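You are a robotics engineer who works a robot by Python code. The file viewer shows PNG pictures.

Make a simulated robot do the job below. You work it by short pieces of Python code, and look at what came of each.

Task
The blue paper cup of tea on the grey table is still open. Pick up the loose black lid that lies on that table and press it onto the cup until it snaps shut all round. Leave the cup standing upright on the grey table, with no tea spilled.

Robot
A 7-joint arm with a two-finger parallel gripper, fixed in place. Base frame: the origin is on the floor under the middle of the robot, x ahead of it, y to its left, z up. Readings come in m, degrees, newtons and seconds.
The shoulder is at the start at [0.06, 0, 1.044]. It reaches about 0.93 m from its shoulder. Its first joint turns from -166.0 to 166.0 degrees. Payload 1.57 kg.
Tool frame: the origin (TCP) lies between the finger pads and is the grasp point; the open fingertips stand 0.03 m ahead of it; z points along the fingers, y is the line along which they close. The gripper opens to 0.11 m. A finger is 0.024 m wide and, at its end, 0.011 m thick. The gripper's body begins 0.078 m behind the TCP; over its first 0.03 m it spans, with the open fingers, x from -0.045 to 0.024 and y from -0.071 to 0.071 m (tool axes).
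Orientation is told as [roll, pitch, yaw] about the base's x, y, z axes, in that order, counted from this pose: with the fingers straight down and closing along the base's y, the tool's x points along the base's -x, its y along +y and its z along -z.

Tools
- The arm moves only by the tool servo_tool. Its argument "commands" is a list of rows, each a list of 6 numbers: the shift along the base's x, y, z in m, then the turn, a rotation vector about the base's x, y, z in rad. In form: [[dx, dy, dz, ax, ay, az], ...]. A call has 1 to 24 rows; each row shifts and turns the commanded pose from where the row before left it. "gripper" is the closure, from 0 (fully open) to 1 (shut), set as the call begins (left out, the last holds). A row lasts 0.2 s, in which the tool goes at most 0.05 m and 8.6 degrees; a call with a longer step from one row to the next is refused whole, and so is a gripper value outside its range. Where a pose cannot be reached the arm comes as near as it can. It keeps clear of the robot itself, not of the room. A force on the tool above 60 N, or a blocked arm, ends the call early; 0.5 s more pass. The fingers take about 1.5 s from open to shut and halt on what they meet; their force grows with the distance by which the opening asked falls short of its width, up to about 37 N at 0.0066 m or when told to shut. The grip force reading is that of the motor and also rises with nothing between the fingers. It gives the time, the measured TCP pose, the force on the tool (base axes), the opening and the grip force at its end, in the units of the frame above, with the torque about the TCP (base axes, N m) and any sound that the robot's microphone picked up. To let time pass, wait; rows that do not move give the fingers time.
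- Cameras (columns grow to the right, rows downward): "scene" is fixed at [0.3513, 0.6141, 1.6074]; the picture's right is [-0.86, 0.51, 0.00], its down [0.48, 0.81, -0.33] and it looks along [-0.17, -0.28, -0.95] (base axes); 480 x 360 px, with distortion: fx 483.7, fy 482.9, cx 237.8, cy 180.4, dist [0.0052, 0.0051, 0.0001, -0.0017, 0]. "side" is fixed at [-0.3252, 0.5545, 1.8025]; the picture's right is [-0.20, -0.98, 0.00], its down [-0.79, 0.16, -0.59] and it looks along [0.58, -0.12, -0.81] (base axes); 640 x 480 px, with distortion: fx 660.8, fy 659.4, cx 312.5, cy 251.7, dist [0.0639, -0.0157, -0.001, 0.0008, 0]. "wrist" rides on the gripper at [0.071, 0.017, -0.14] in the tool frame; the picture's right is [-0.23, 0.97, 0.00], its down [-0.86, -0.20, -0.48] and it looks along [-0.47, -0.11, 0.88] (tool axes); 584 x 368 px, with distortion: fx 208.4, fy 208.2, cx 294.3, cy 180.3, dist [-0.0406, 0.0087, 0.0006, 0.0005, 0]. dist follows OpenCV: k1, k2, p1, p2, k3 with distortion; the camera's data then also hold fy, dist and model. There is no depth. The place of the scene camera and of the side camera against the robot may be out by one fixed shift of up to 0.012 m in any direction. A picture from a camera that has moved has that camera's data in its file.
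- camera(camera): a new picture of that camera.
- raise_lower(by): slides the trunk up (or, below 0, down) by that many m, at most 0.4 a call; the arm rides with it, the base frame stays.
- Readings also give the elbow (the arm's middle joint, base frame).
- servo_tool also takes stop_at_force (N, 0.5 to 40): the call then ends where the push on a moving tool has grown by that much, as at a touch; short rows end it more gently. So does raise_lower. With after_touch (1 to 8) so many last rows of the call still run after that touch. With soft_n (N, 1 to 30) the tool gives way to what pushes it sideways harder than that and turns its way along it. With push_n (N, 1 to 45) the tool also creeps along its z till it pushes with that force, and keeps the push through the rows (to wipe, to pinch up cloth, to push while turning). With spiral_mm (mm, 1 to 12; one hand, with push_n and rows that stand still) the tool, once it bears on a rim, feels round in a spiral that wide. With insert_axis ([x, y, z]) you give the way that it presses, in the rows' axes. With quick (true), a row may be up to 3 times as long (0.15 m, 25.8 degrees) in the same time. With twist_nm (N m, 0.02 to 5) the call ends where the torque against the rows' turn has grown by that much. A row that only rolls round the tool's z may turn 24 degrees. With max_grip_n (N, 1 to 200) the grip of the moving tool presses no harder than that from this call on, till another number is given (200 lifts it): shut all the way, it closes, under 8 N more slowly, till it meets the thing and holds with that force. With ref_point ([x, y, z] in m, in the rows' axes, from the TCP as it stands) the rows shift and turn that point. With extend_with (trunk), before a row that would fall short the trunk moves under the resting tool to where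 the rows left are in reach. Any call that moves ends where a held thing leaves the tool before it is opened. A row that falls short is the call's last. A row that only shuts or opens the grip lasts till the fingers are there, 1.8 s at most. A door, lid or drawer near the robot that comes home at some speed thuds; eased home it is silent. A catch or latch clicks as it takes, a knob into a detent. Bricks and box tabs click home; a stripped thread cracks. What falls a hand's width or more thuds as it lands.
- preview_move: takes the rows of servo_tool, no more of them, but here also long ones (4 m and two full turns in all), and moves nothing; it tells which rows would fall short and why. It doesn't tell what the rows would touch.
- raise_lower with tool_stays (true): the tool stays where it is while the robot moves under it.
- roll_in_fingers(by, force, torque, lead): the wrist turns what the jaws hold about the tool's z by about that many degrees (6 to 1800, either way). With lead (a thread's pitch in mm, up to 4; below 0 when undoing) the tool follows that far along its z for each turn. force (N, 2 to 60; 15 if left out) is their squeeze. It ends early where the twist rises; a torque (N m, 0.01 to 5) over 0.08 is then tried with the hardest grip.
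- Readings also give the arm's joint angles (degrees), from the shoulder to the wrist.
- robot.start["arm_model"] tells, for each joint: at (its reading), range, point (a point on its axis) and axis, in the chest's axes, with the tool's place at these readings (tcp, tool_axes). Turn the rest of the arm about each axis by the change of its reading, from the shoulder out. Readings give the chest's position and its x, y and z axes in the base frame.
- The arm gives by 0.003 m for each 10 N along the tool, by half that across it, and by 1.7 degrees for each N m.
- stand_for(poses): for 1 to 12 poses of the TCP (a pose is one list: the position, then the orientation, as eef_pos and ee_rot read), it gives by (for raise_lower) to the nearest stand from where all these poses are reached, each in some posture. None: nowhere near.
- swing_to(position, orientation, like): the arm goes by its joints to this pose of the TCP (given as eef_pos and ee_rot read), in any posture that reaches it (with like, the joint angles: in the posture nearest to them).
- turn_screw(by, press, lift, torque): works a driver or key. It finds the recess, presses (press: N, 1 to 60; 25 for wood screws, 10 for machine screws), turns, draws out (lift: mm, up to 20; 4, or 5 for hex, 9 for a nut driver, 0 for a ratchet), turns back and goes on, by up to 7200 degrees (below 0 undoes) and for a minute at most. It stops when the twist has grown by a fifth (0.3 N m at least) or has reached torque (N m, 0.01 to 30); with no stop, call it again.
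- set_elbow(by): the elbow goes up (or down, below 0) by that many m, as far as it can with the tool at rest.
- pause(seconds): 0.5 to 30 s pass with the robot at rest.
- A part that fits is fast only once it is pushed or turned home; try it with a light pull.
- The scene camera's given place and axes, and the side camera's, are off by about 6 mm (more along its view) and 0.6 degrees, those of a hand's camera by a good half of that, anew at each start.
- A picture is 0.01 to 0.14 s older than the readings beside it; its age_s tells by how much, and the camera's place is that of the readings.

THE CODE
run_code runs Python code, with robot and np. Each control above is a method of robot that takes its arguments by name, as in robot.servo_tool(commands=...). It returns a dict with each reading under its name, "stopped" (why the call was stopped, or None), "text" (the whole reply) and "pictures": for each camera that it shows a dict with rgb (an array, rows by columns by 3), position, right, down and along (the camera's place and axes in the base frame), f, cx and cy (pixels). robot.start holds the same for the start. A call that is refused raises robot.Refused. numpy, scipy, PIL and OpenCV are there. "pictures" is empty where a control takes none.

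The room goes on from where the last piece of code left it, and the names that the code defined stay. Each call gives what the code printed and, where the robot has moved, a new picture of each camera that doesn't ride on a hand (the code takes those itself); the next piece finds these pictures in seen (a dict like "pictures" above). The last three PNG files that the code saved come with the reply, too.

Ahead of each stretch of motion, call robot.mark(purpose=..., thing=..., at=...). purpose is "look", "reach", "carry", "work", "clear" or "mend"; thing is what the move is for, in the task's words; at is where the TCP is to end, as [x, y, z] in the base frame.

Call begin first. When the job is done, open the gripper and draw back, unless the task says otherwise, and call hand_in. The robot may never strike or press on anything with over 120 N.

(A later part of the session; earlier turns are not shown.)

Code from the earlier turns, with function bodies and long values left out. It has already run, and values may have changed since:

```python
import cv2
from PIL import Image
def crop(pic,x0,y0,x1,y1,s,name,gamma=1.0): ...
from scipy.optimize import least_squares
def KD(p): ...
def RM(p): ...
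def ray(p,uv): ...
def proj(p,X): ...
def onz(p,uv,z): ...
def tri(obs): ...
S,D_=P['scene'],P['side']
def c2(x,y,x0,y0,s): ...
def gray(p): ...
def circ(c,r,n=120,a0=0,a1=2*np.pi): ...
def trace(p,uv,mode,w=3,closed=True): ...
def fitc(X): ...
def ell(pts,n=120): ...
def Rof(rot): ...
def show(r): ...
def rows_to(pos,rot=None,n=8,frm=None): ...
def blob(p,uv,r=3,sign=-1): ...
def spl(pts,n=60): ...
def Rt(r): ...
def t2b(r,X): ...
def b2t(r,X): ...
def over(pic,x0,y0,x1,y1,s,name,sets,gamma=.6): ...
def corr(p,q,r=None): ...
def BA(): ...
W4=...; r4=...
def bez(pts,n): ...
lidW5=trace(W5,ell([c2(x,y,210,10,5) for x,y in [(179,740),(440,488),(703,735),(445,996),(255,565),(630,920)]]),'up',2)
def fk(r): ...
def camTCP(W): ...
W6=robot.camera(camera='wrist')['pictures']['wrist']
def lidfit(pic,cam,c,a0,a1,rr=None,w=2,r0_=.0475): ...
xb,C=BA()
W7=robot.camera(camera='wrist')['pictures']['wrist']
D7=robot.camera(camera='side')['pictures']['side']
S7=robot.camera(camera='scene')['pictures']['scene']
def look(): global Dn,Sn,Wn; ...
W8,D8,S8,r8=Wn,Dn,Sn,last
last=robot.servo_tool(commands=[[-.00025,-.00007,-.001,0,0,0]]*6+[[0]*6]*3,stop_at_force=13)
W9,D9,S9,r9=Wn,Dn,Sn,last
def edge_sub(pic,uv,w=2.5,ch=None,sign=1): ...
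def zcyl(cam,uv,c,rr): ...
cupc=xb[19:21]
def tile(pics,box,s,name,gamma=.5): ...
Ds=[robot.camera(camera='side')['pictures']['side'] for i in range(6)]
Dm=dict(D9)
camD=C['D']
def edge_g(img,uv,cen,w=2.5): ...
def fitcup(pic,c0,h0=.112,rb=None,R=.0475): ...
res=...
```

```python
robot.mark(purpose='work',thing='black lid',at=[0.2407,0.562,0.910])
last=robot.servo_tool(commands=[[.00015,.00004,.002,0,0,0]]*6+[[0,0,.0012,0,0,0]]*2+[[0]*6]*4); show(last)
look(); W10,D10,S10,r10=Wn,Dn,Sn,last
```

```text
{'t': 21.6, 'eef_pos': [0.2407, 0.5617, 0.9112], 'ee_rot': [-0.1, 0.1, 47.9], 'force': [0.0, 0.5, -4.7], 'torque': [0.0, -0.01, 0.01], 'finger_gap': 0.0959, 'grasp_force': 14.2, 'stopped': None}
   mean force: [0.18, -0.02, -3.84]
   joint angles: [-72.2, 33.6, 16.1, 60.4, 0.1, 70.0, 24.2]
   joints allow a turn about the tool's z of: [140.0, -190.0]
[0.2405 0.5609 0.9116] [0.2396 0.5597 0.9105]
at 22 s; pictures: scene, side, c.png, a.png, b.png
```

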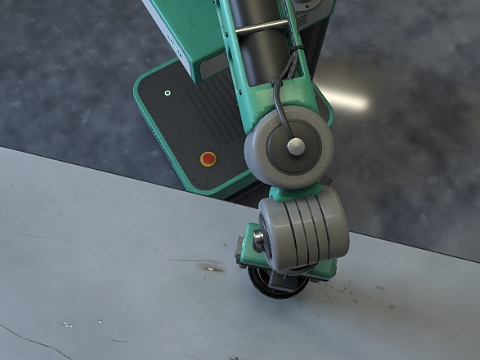

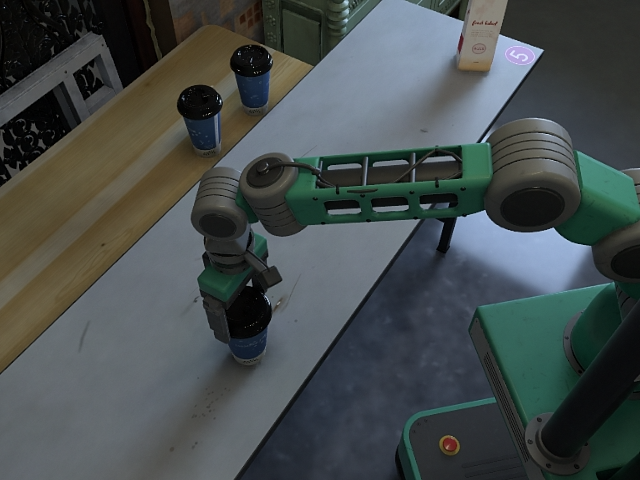

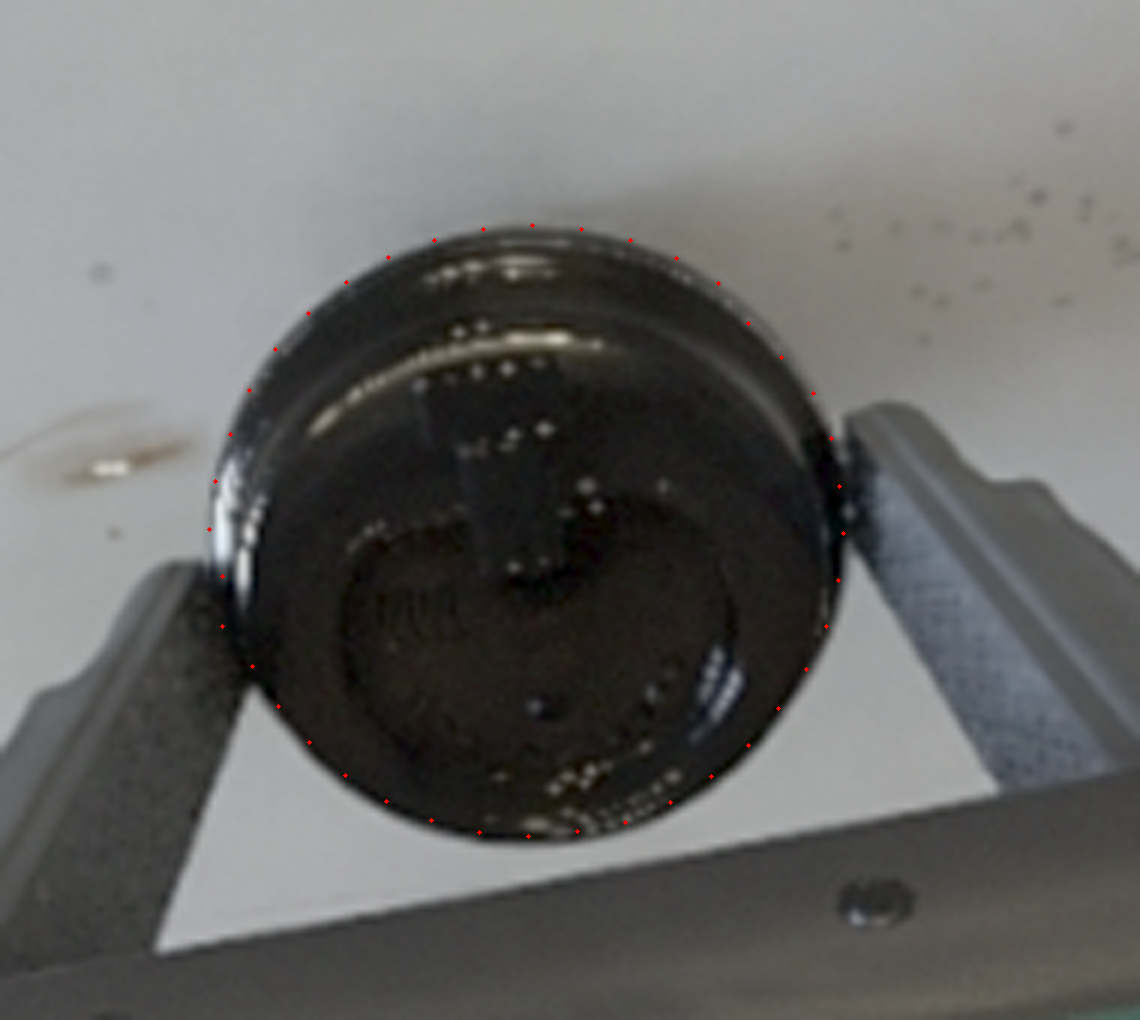

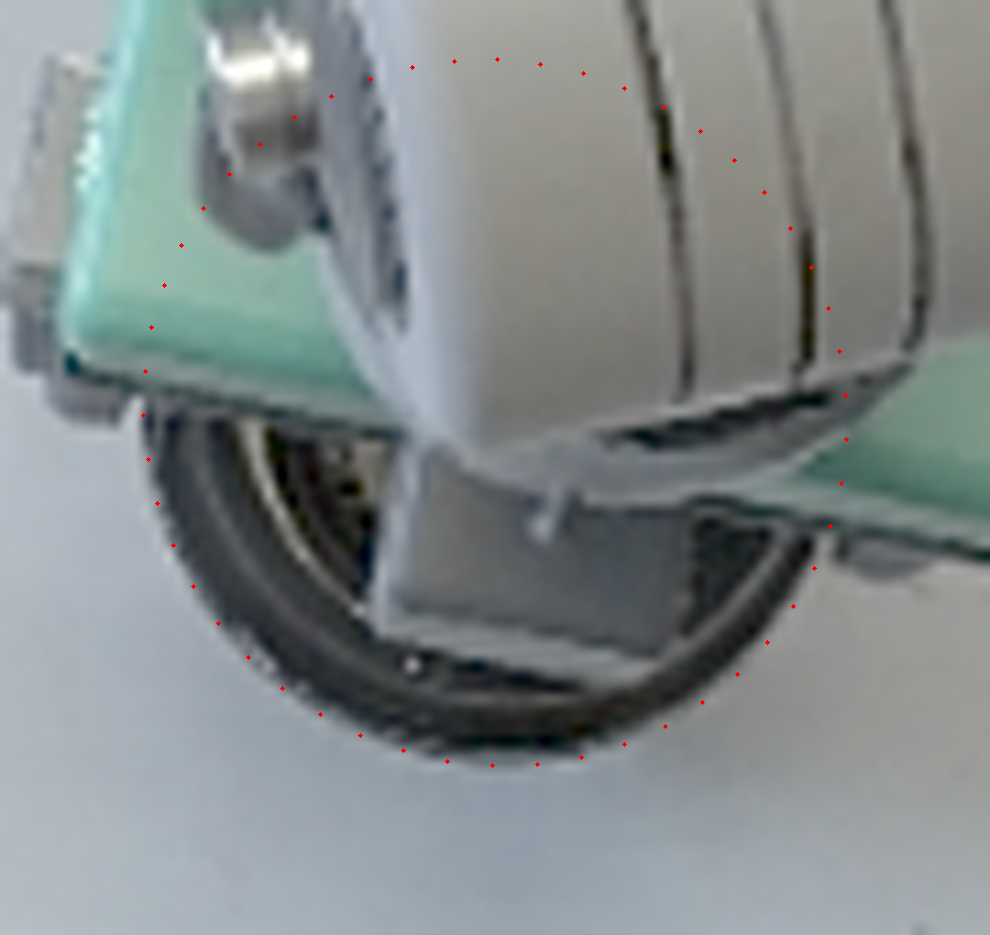

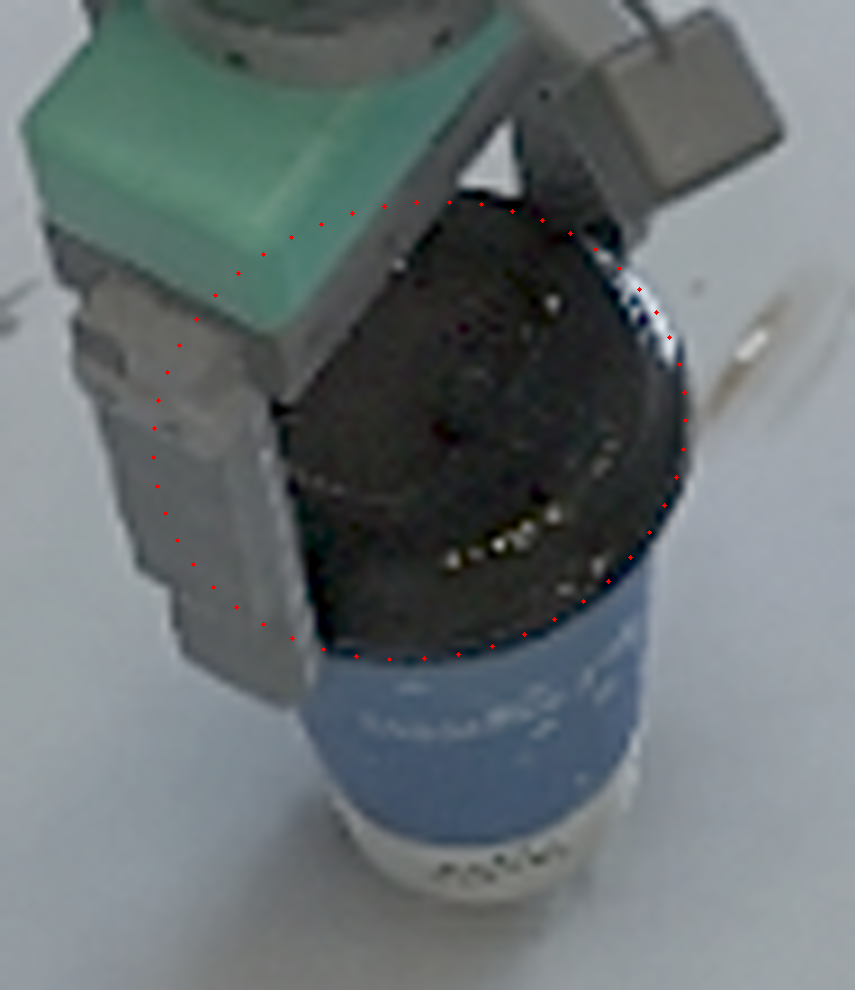

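```python
def fith(pic,cxy,R=.0475,rb=.031):
    G=gray(pic); x=np.r_[cxy,.877,.104,cxy[1]]
    for it in range(5):
        c=x[:3]; az=np.arctan2(*(camD['position'][:2]-c[:2])[::-1]); cb=c-[0,0,x[3]]
        e1=edge_g(G,proj(camD,circ(c,R,50,az-.25,az+1.4)),proj(camD,c)[0],3 if it<2 else 2)
        e2=edge_g(pic['rgb'][...,0],proj(camD,circ(cb,rb,40,az-1.1,az+1.1)),proj(camD,cb)[0],4 if it<2 else 2)
        def f(x):
            X=onz(camD,e1,x[2]); Y=onz(camD,e2,x[2]-x[3])
            return np.r_[np.hypot(*(X[:,:2]-x[:2]).T)-R,np.hypot(*(Y[:,:2]-[x[0],x[4]]).T)-rb,100*(x[0]-cxy[0])]
        x=least_squares(f,x,loss='soft_l1',f_scale=.0004,x_scale=.001).x
    return x
for nm,p,cx in (('7',D7,.2407),('8',D8,.2407),('9',Dm,.2405),('10',D10,.2402)): print(nm,fith(p,[cx,.562]))
```

```text
7 [0.2407 0.5622 0.879  0.107  0.5629]
8 [0.2407 0.5621 0.8778 0.1052 0.5629]
9 [0.2405 0.5622 0.8768 0.1043 0.5629]
10 [0.2402 0.5608 0.8799 0.103  0.5607]
at 22 s; pictures: none, as the robot has not moved
```

```python
robot.mark(purpose='carry',thing='blue paper cup',at=[0.2405,0.561,0.908])
last=robot.servo_tool(commands=[[0,0,-.0015,0,0,0]]*4+[[0]*6]*2); show(last)
if last['force'][2]>-1.5:
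    robot.mark(purpose='clear',thing='black lid',at=[0.235,0.47,1.02])
    last=robot.servo_tool(commands=[[0]*6],gripper=0); show(last)
    if last['finger_gap']>.106:
        p0=np.array(last['eef_pos'])
        rows,Q=bez([p0,p0+[0,0,.09],[.24,.545,1.02],[.235,.47,1.02]],10)
        last=robot.servo_tool(commands=rows); show(last)
look()
crop(Wn,250,90,420,240,7,'c.png',.55)
```

```text
{'t': 22.9, 'eef_pos': [0.2413, 0.5624, 0.9091], 'ee_rot': [0.2, 0.0, 48.0], 'force': [-1.5, -1.7, 4.0], 'torque': [0.01, 0.16, 0.01], 'finger_gap': 0.0959, 'grasp_force': 14.0, 'stopped': None}
   mean force: [-1.55, -1.57, 4.33]
   joint angles: [-71.9, 33.9, 16.2, 60.3, -0.7, 69.6, 24.6]
   joints allow a turn about the tool's z of: [140.0, -190.0]
{'t': 24.1, 'eef_pos': [0.2415, 0.5626, 0.909], 'ee_rot': [0.3, 0.0, 48.0], 'force': [0.0, -0.1, 0.4], 'torque': [-0.01, 0.02, -0.03], 'finger_gap': 0.1101, 'grasp_force': 0.1, 'stopped': None}
   mean force: [-0.35, -0.12, 0.18]
   joint angles: [-71.8, 33.8, 16.3, 60.4, -0.9, 69.5, 24.7]
   joints allow a turn about the tool's z of: [140.0, -190.0]
{'t': 26.5, 'eef_pos': [0.2339, 0.4683, 1.0174], 'ee_rot': [0.0, -0.1, 47.9], 'force': [-0.4, -0.3, -0.2], 'torque': [0.01, 0.0, 0.02], 'finger_gap': 0.1101, 'grasp_force': 0.1, 'stopped': None}
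   joint angles: [-69.8, 10.4, 17.0, 77.6, 0.6, 75.1, 21.3]
   joints allow a turn about the tool's z of: [150.0, -190.0]
[0.2338 0.4679 1.0174] [0.2335 0.4683 1.017 ]
at 26 s; pictures: scene, side, a.png, b.png, c.png
```

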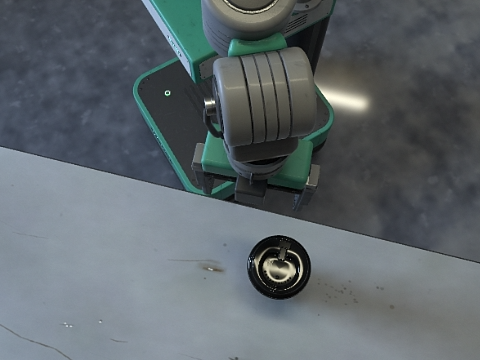

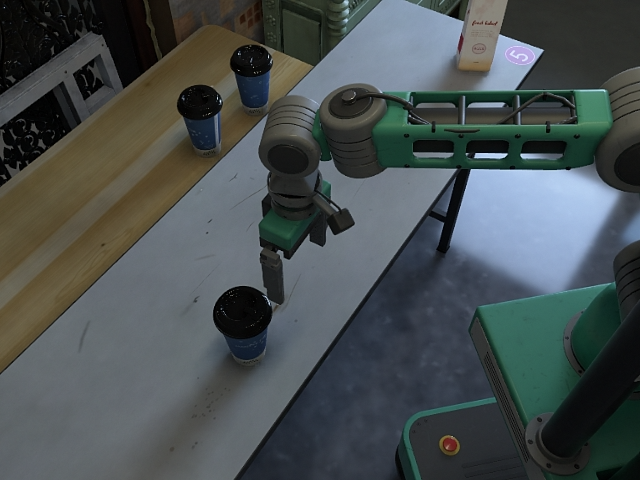

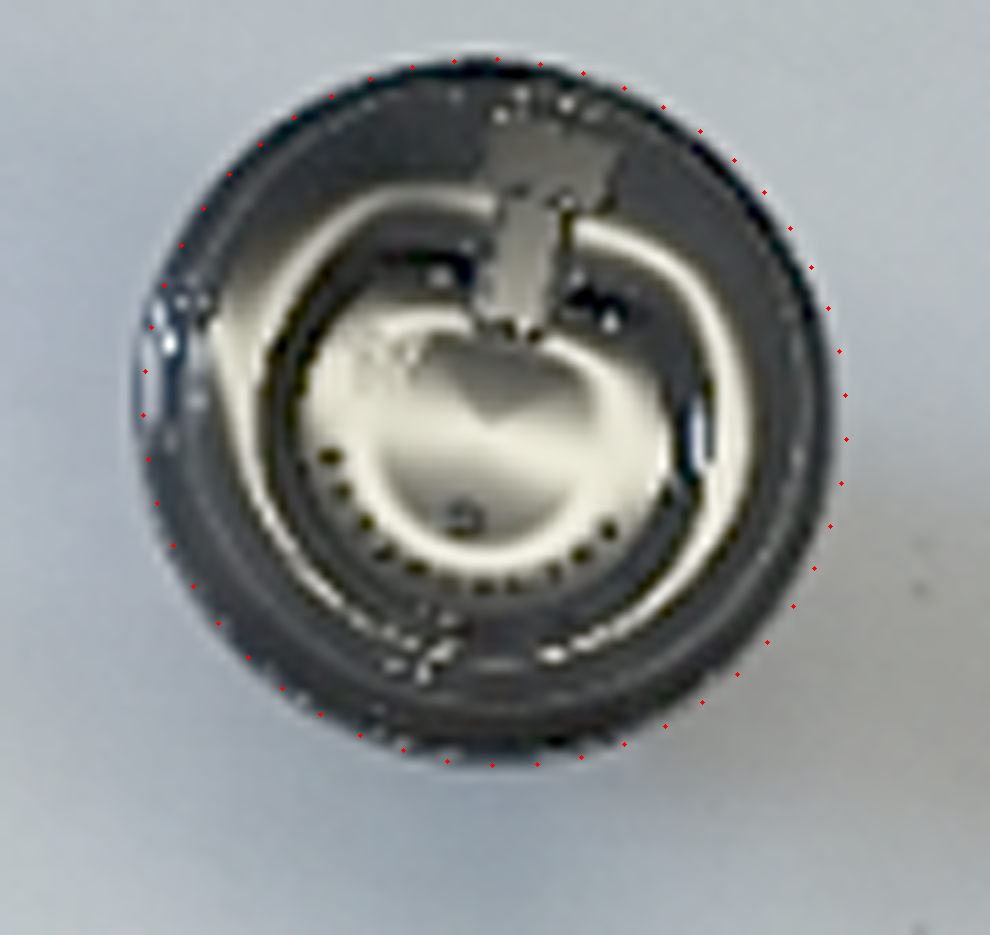

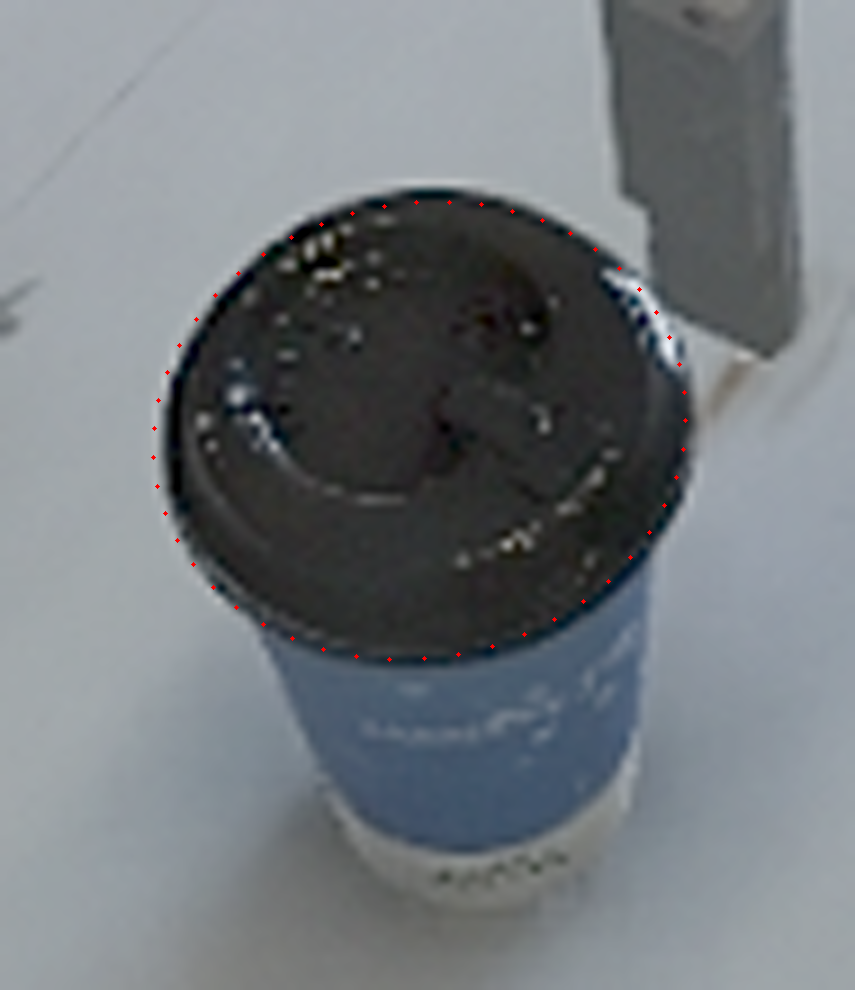

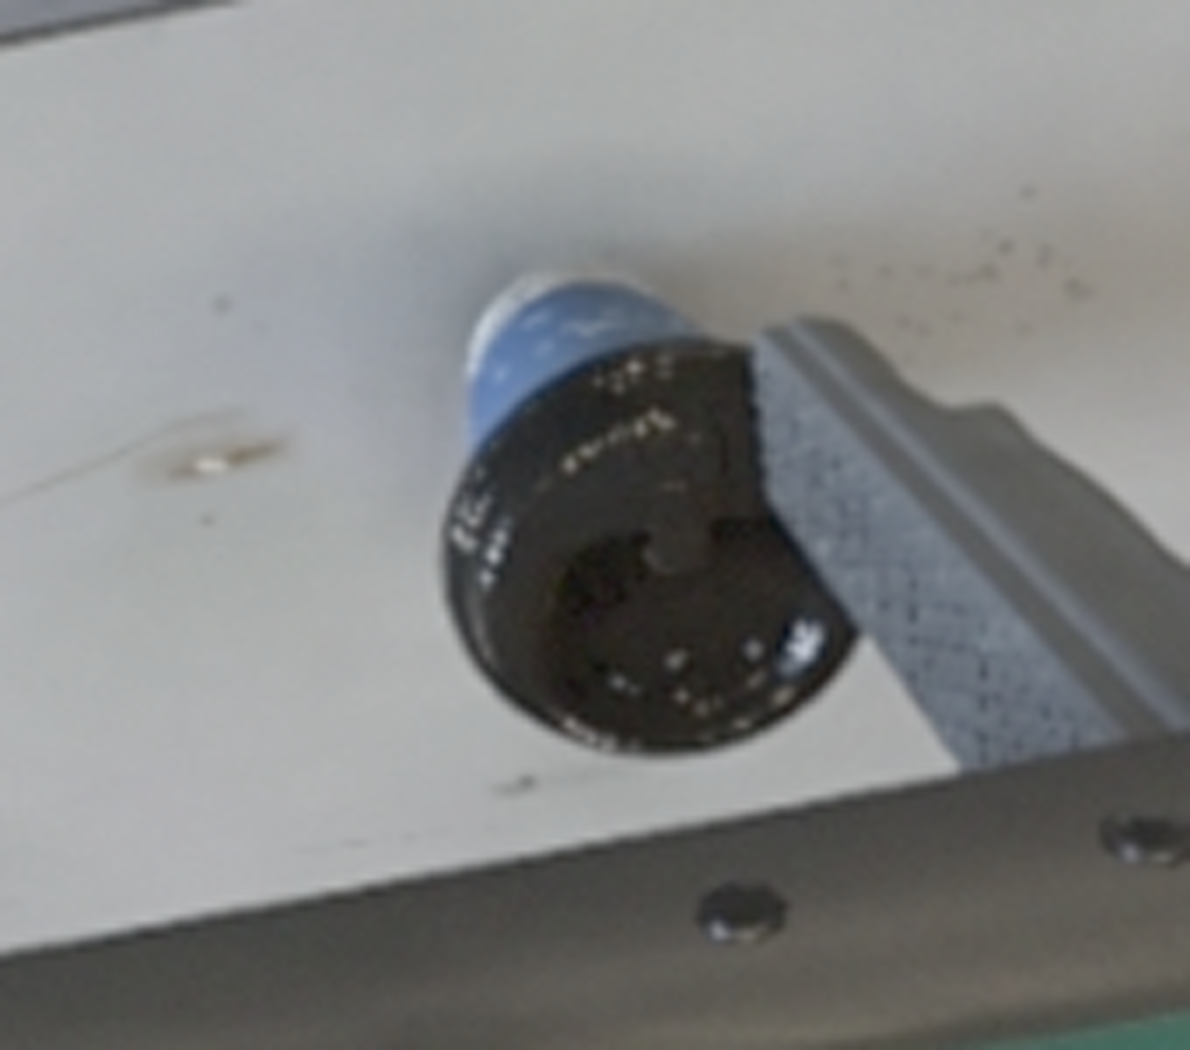

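```python
Dm=dict(Dn); Dm['rgb']=np.mean([robot.camera(camera='side')['pictures']['side']['rgb'] for i in range(4)],0)
for c0 in ([.2417,.561,.877],[.775,.576,.8575],[.886,.45,.858]):
    print(fitcup(Dm,np.array(c0),h0=.104,rb=.031)[0])
a,_=lidfit(Sn,C['S'],[.2417,.561,.879],0,360); print(a, fith(Dm,a[0][:2]))
```

```text
[0.2371 0.5607 0.8845 0.1034 0.031 ]
[0.7756 0.5762 0.8569 0.1028 0.031 ]
[0.886  0.4502 0.8579 0.1026 0.031 ]
(array([0.241 , 0.5609, 0.0477]), np.float64(0.0001656253219614809)) [0.241  0.5604 0.8774 0.1041 0.5611]
at 26 s; pictures: none, as the robot has not moved
```

Request:
hand_in()

```text
Handed in.
```

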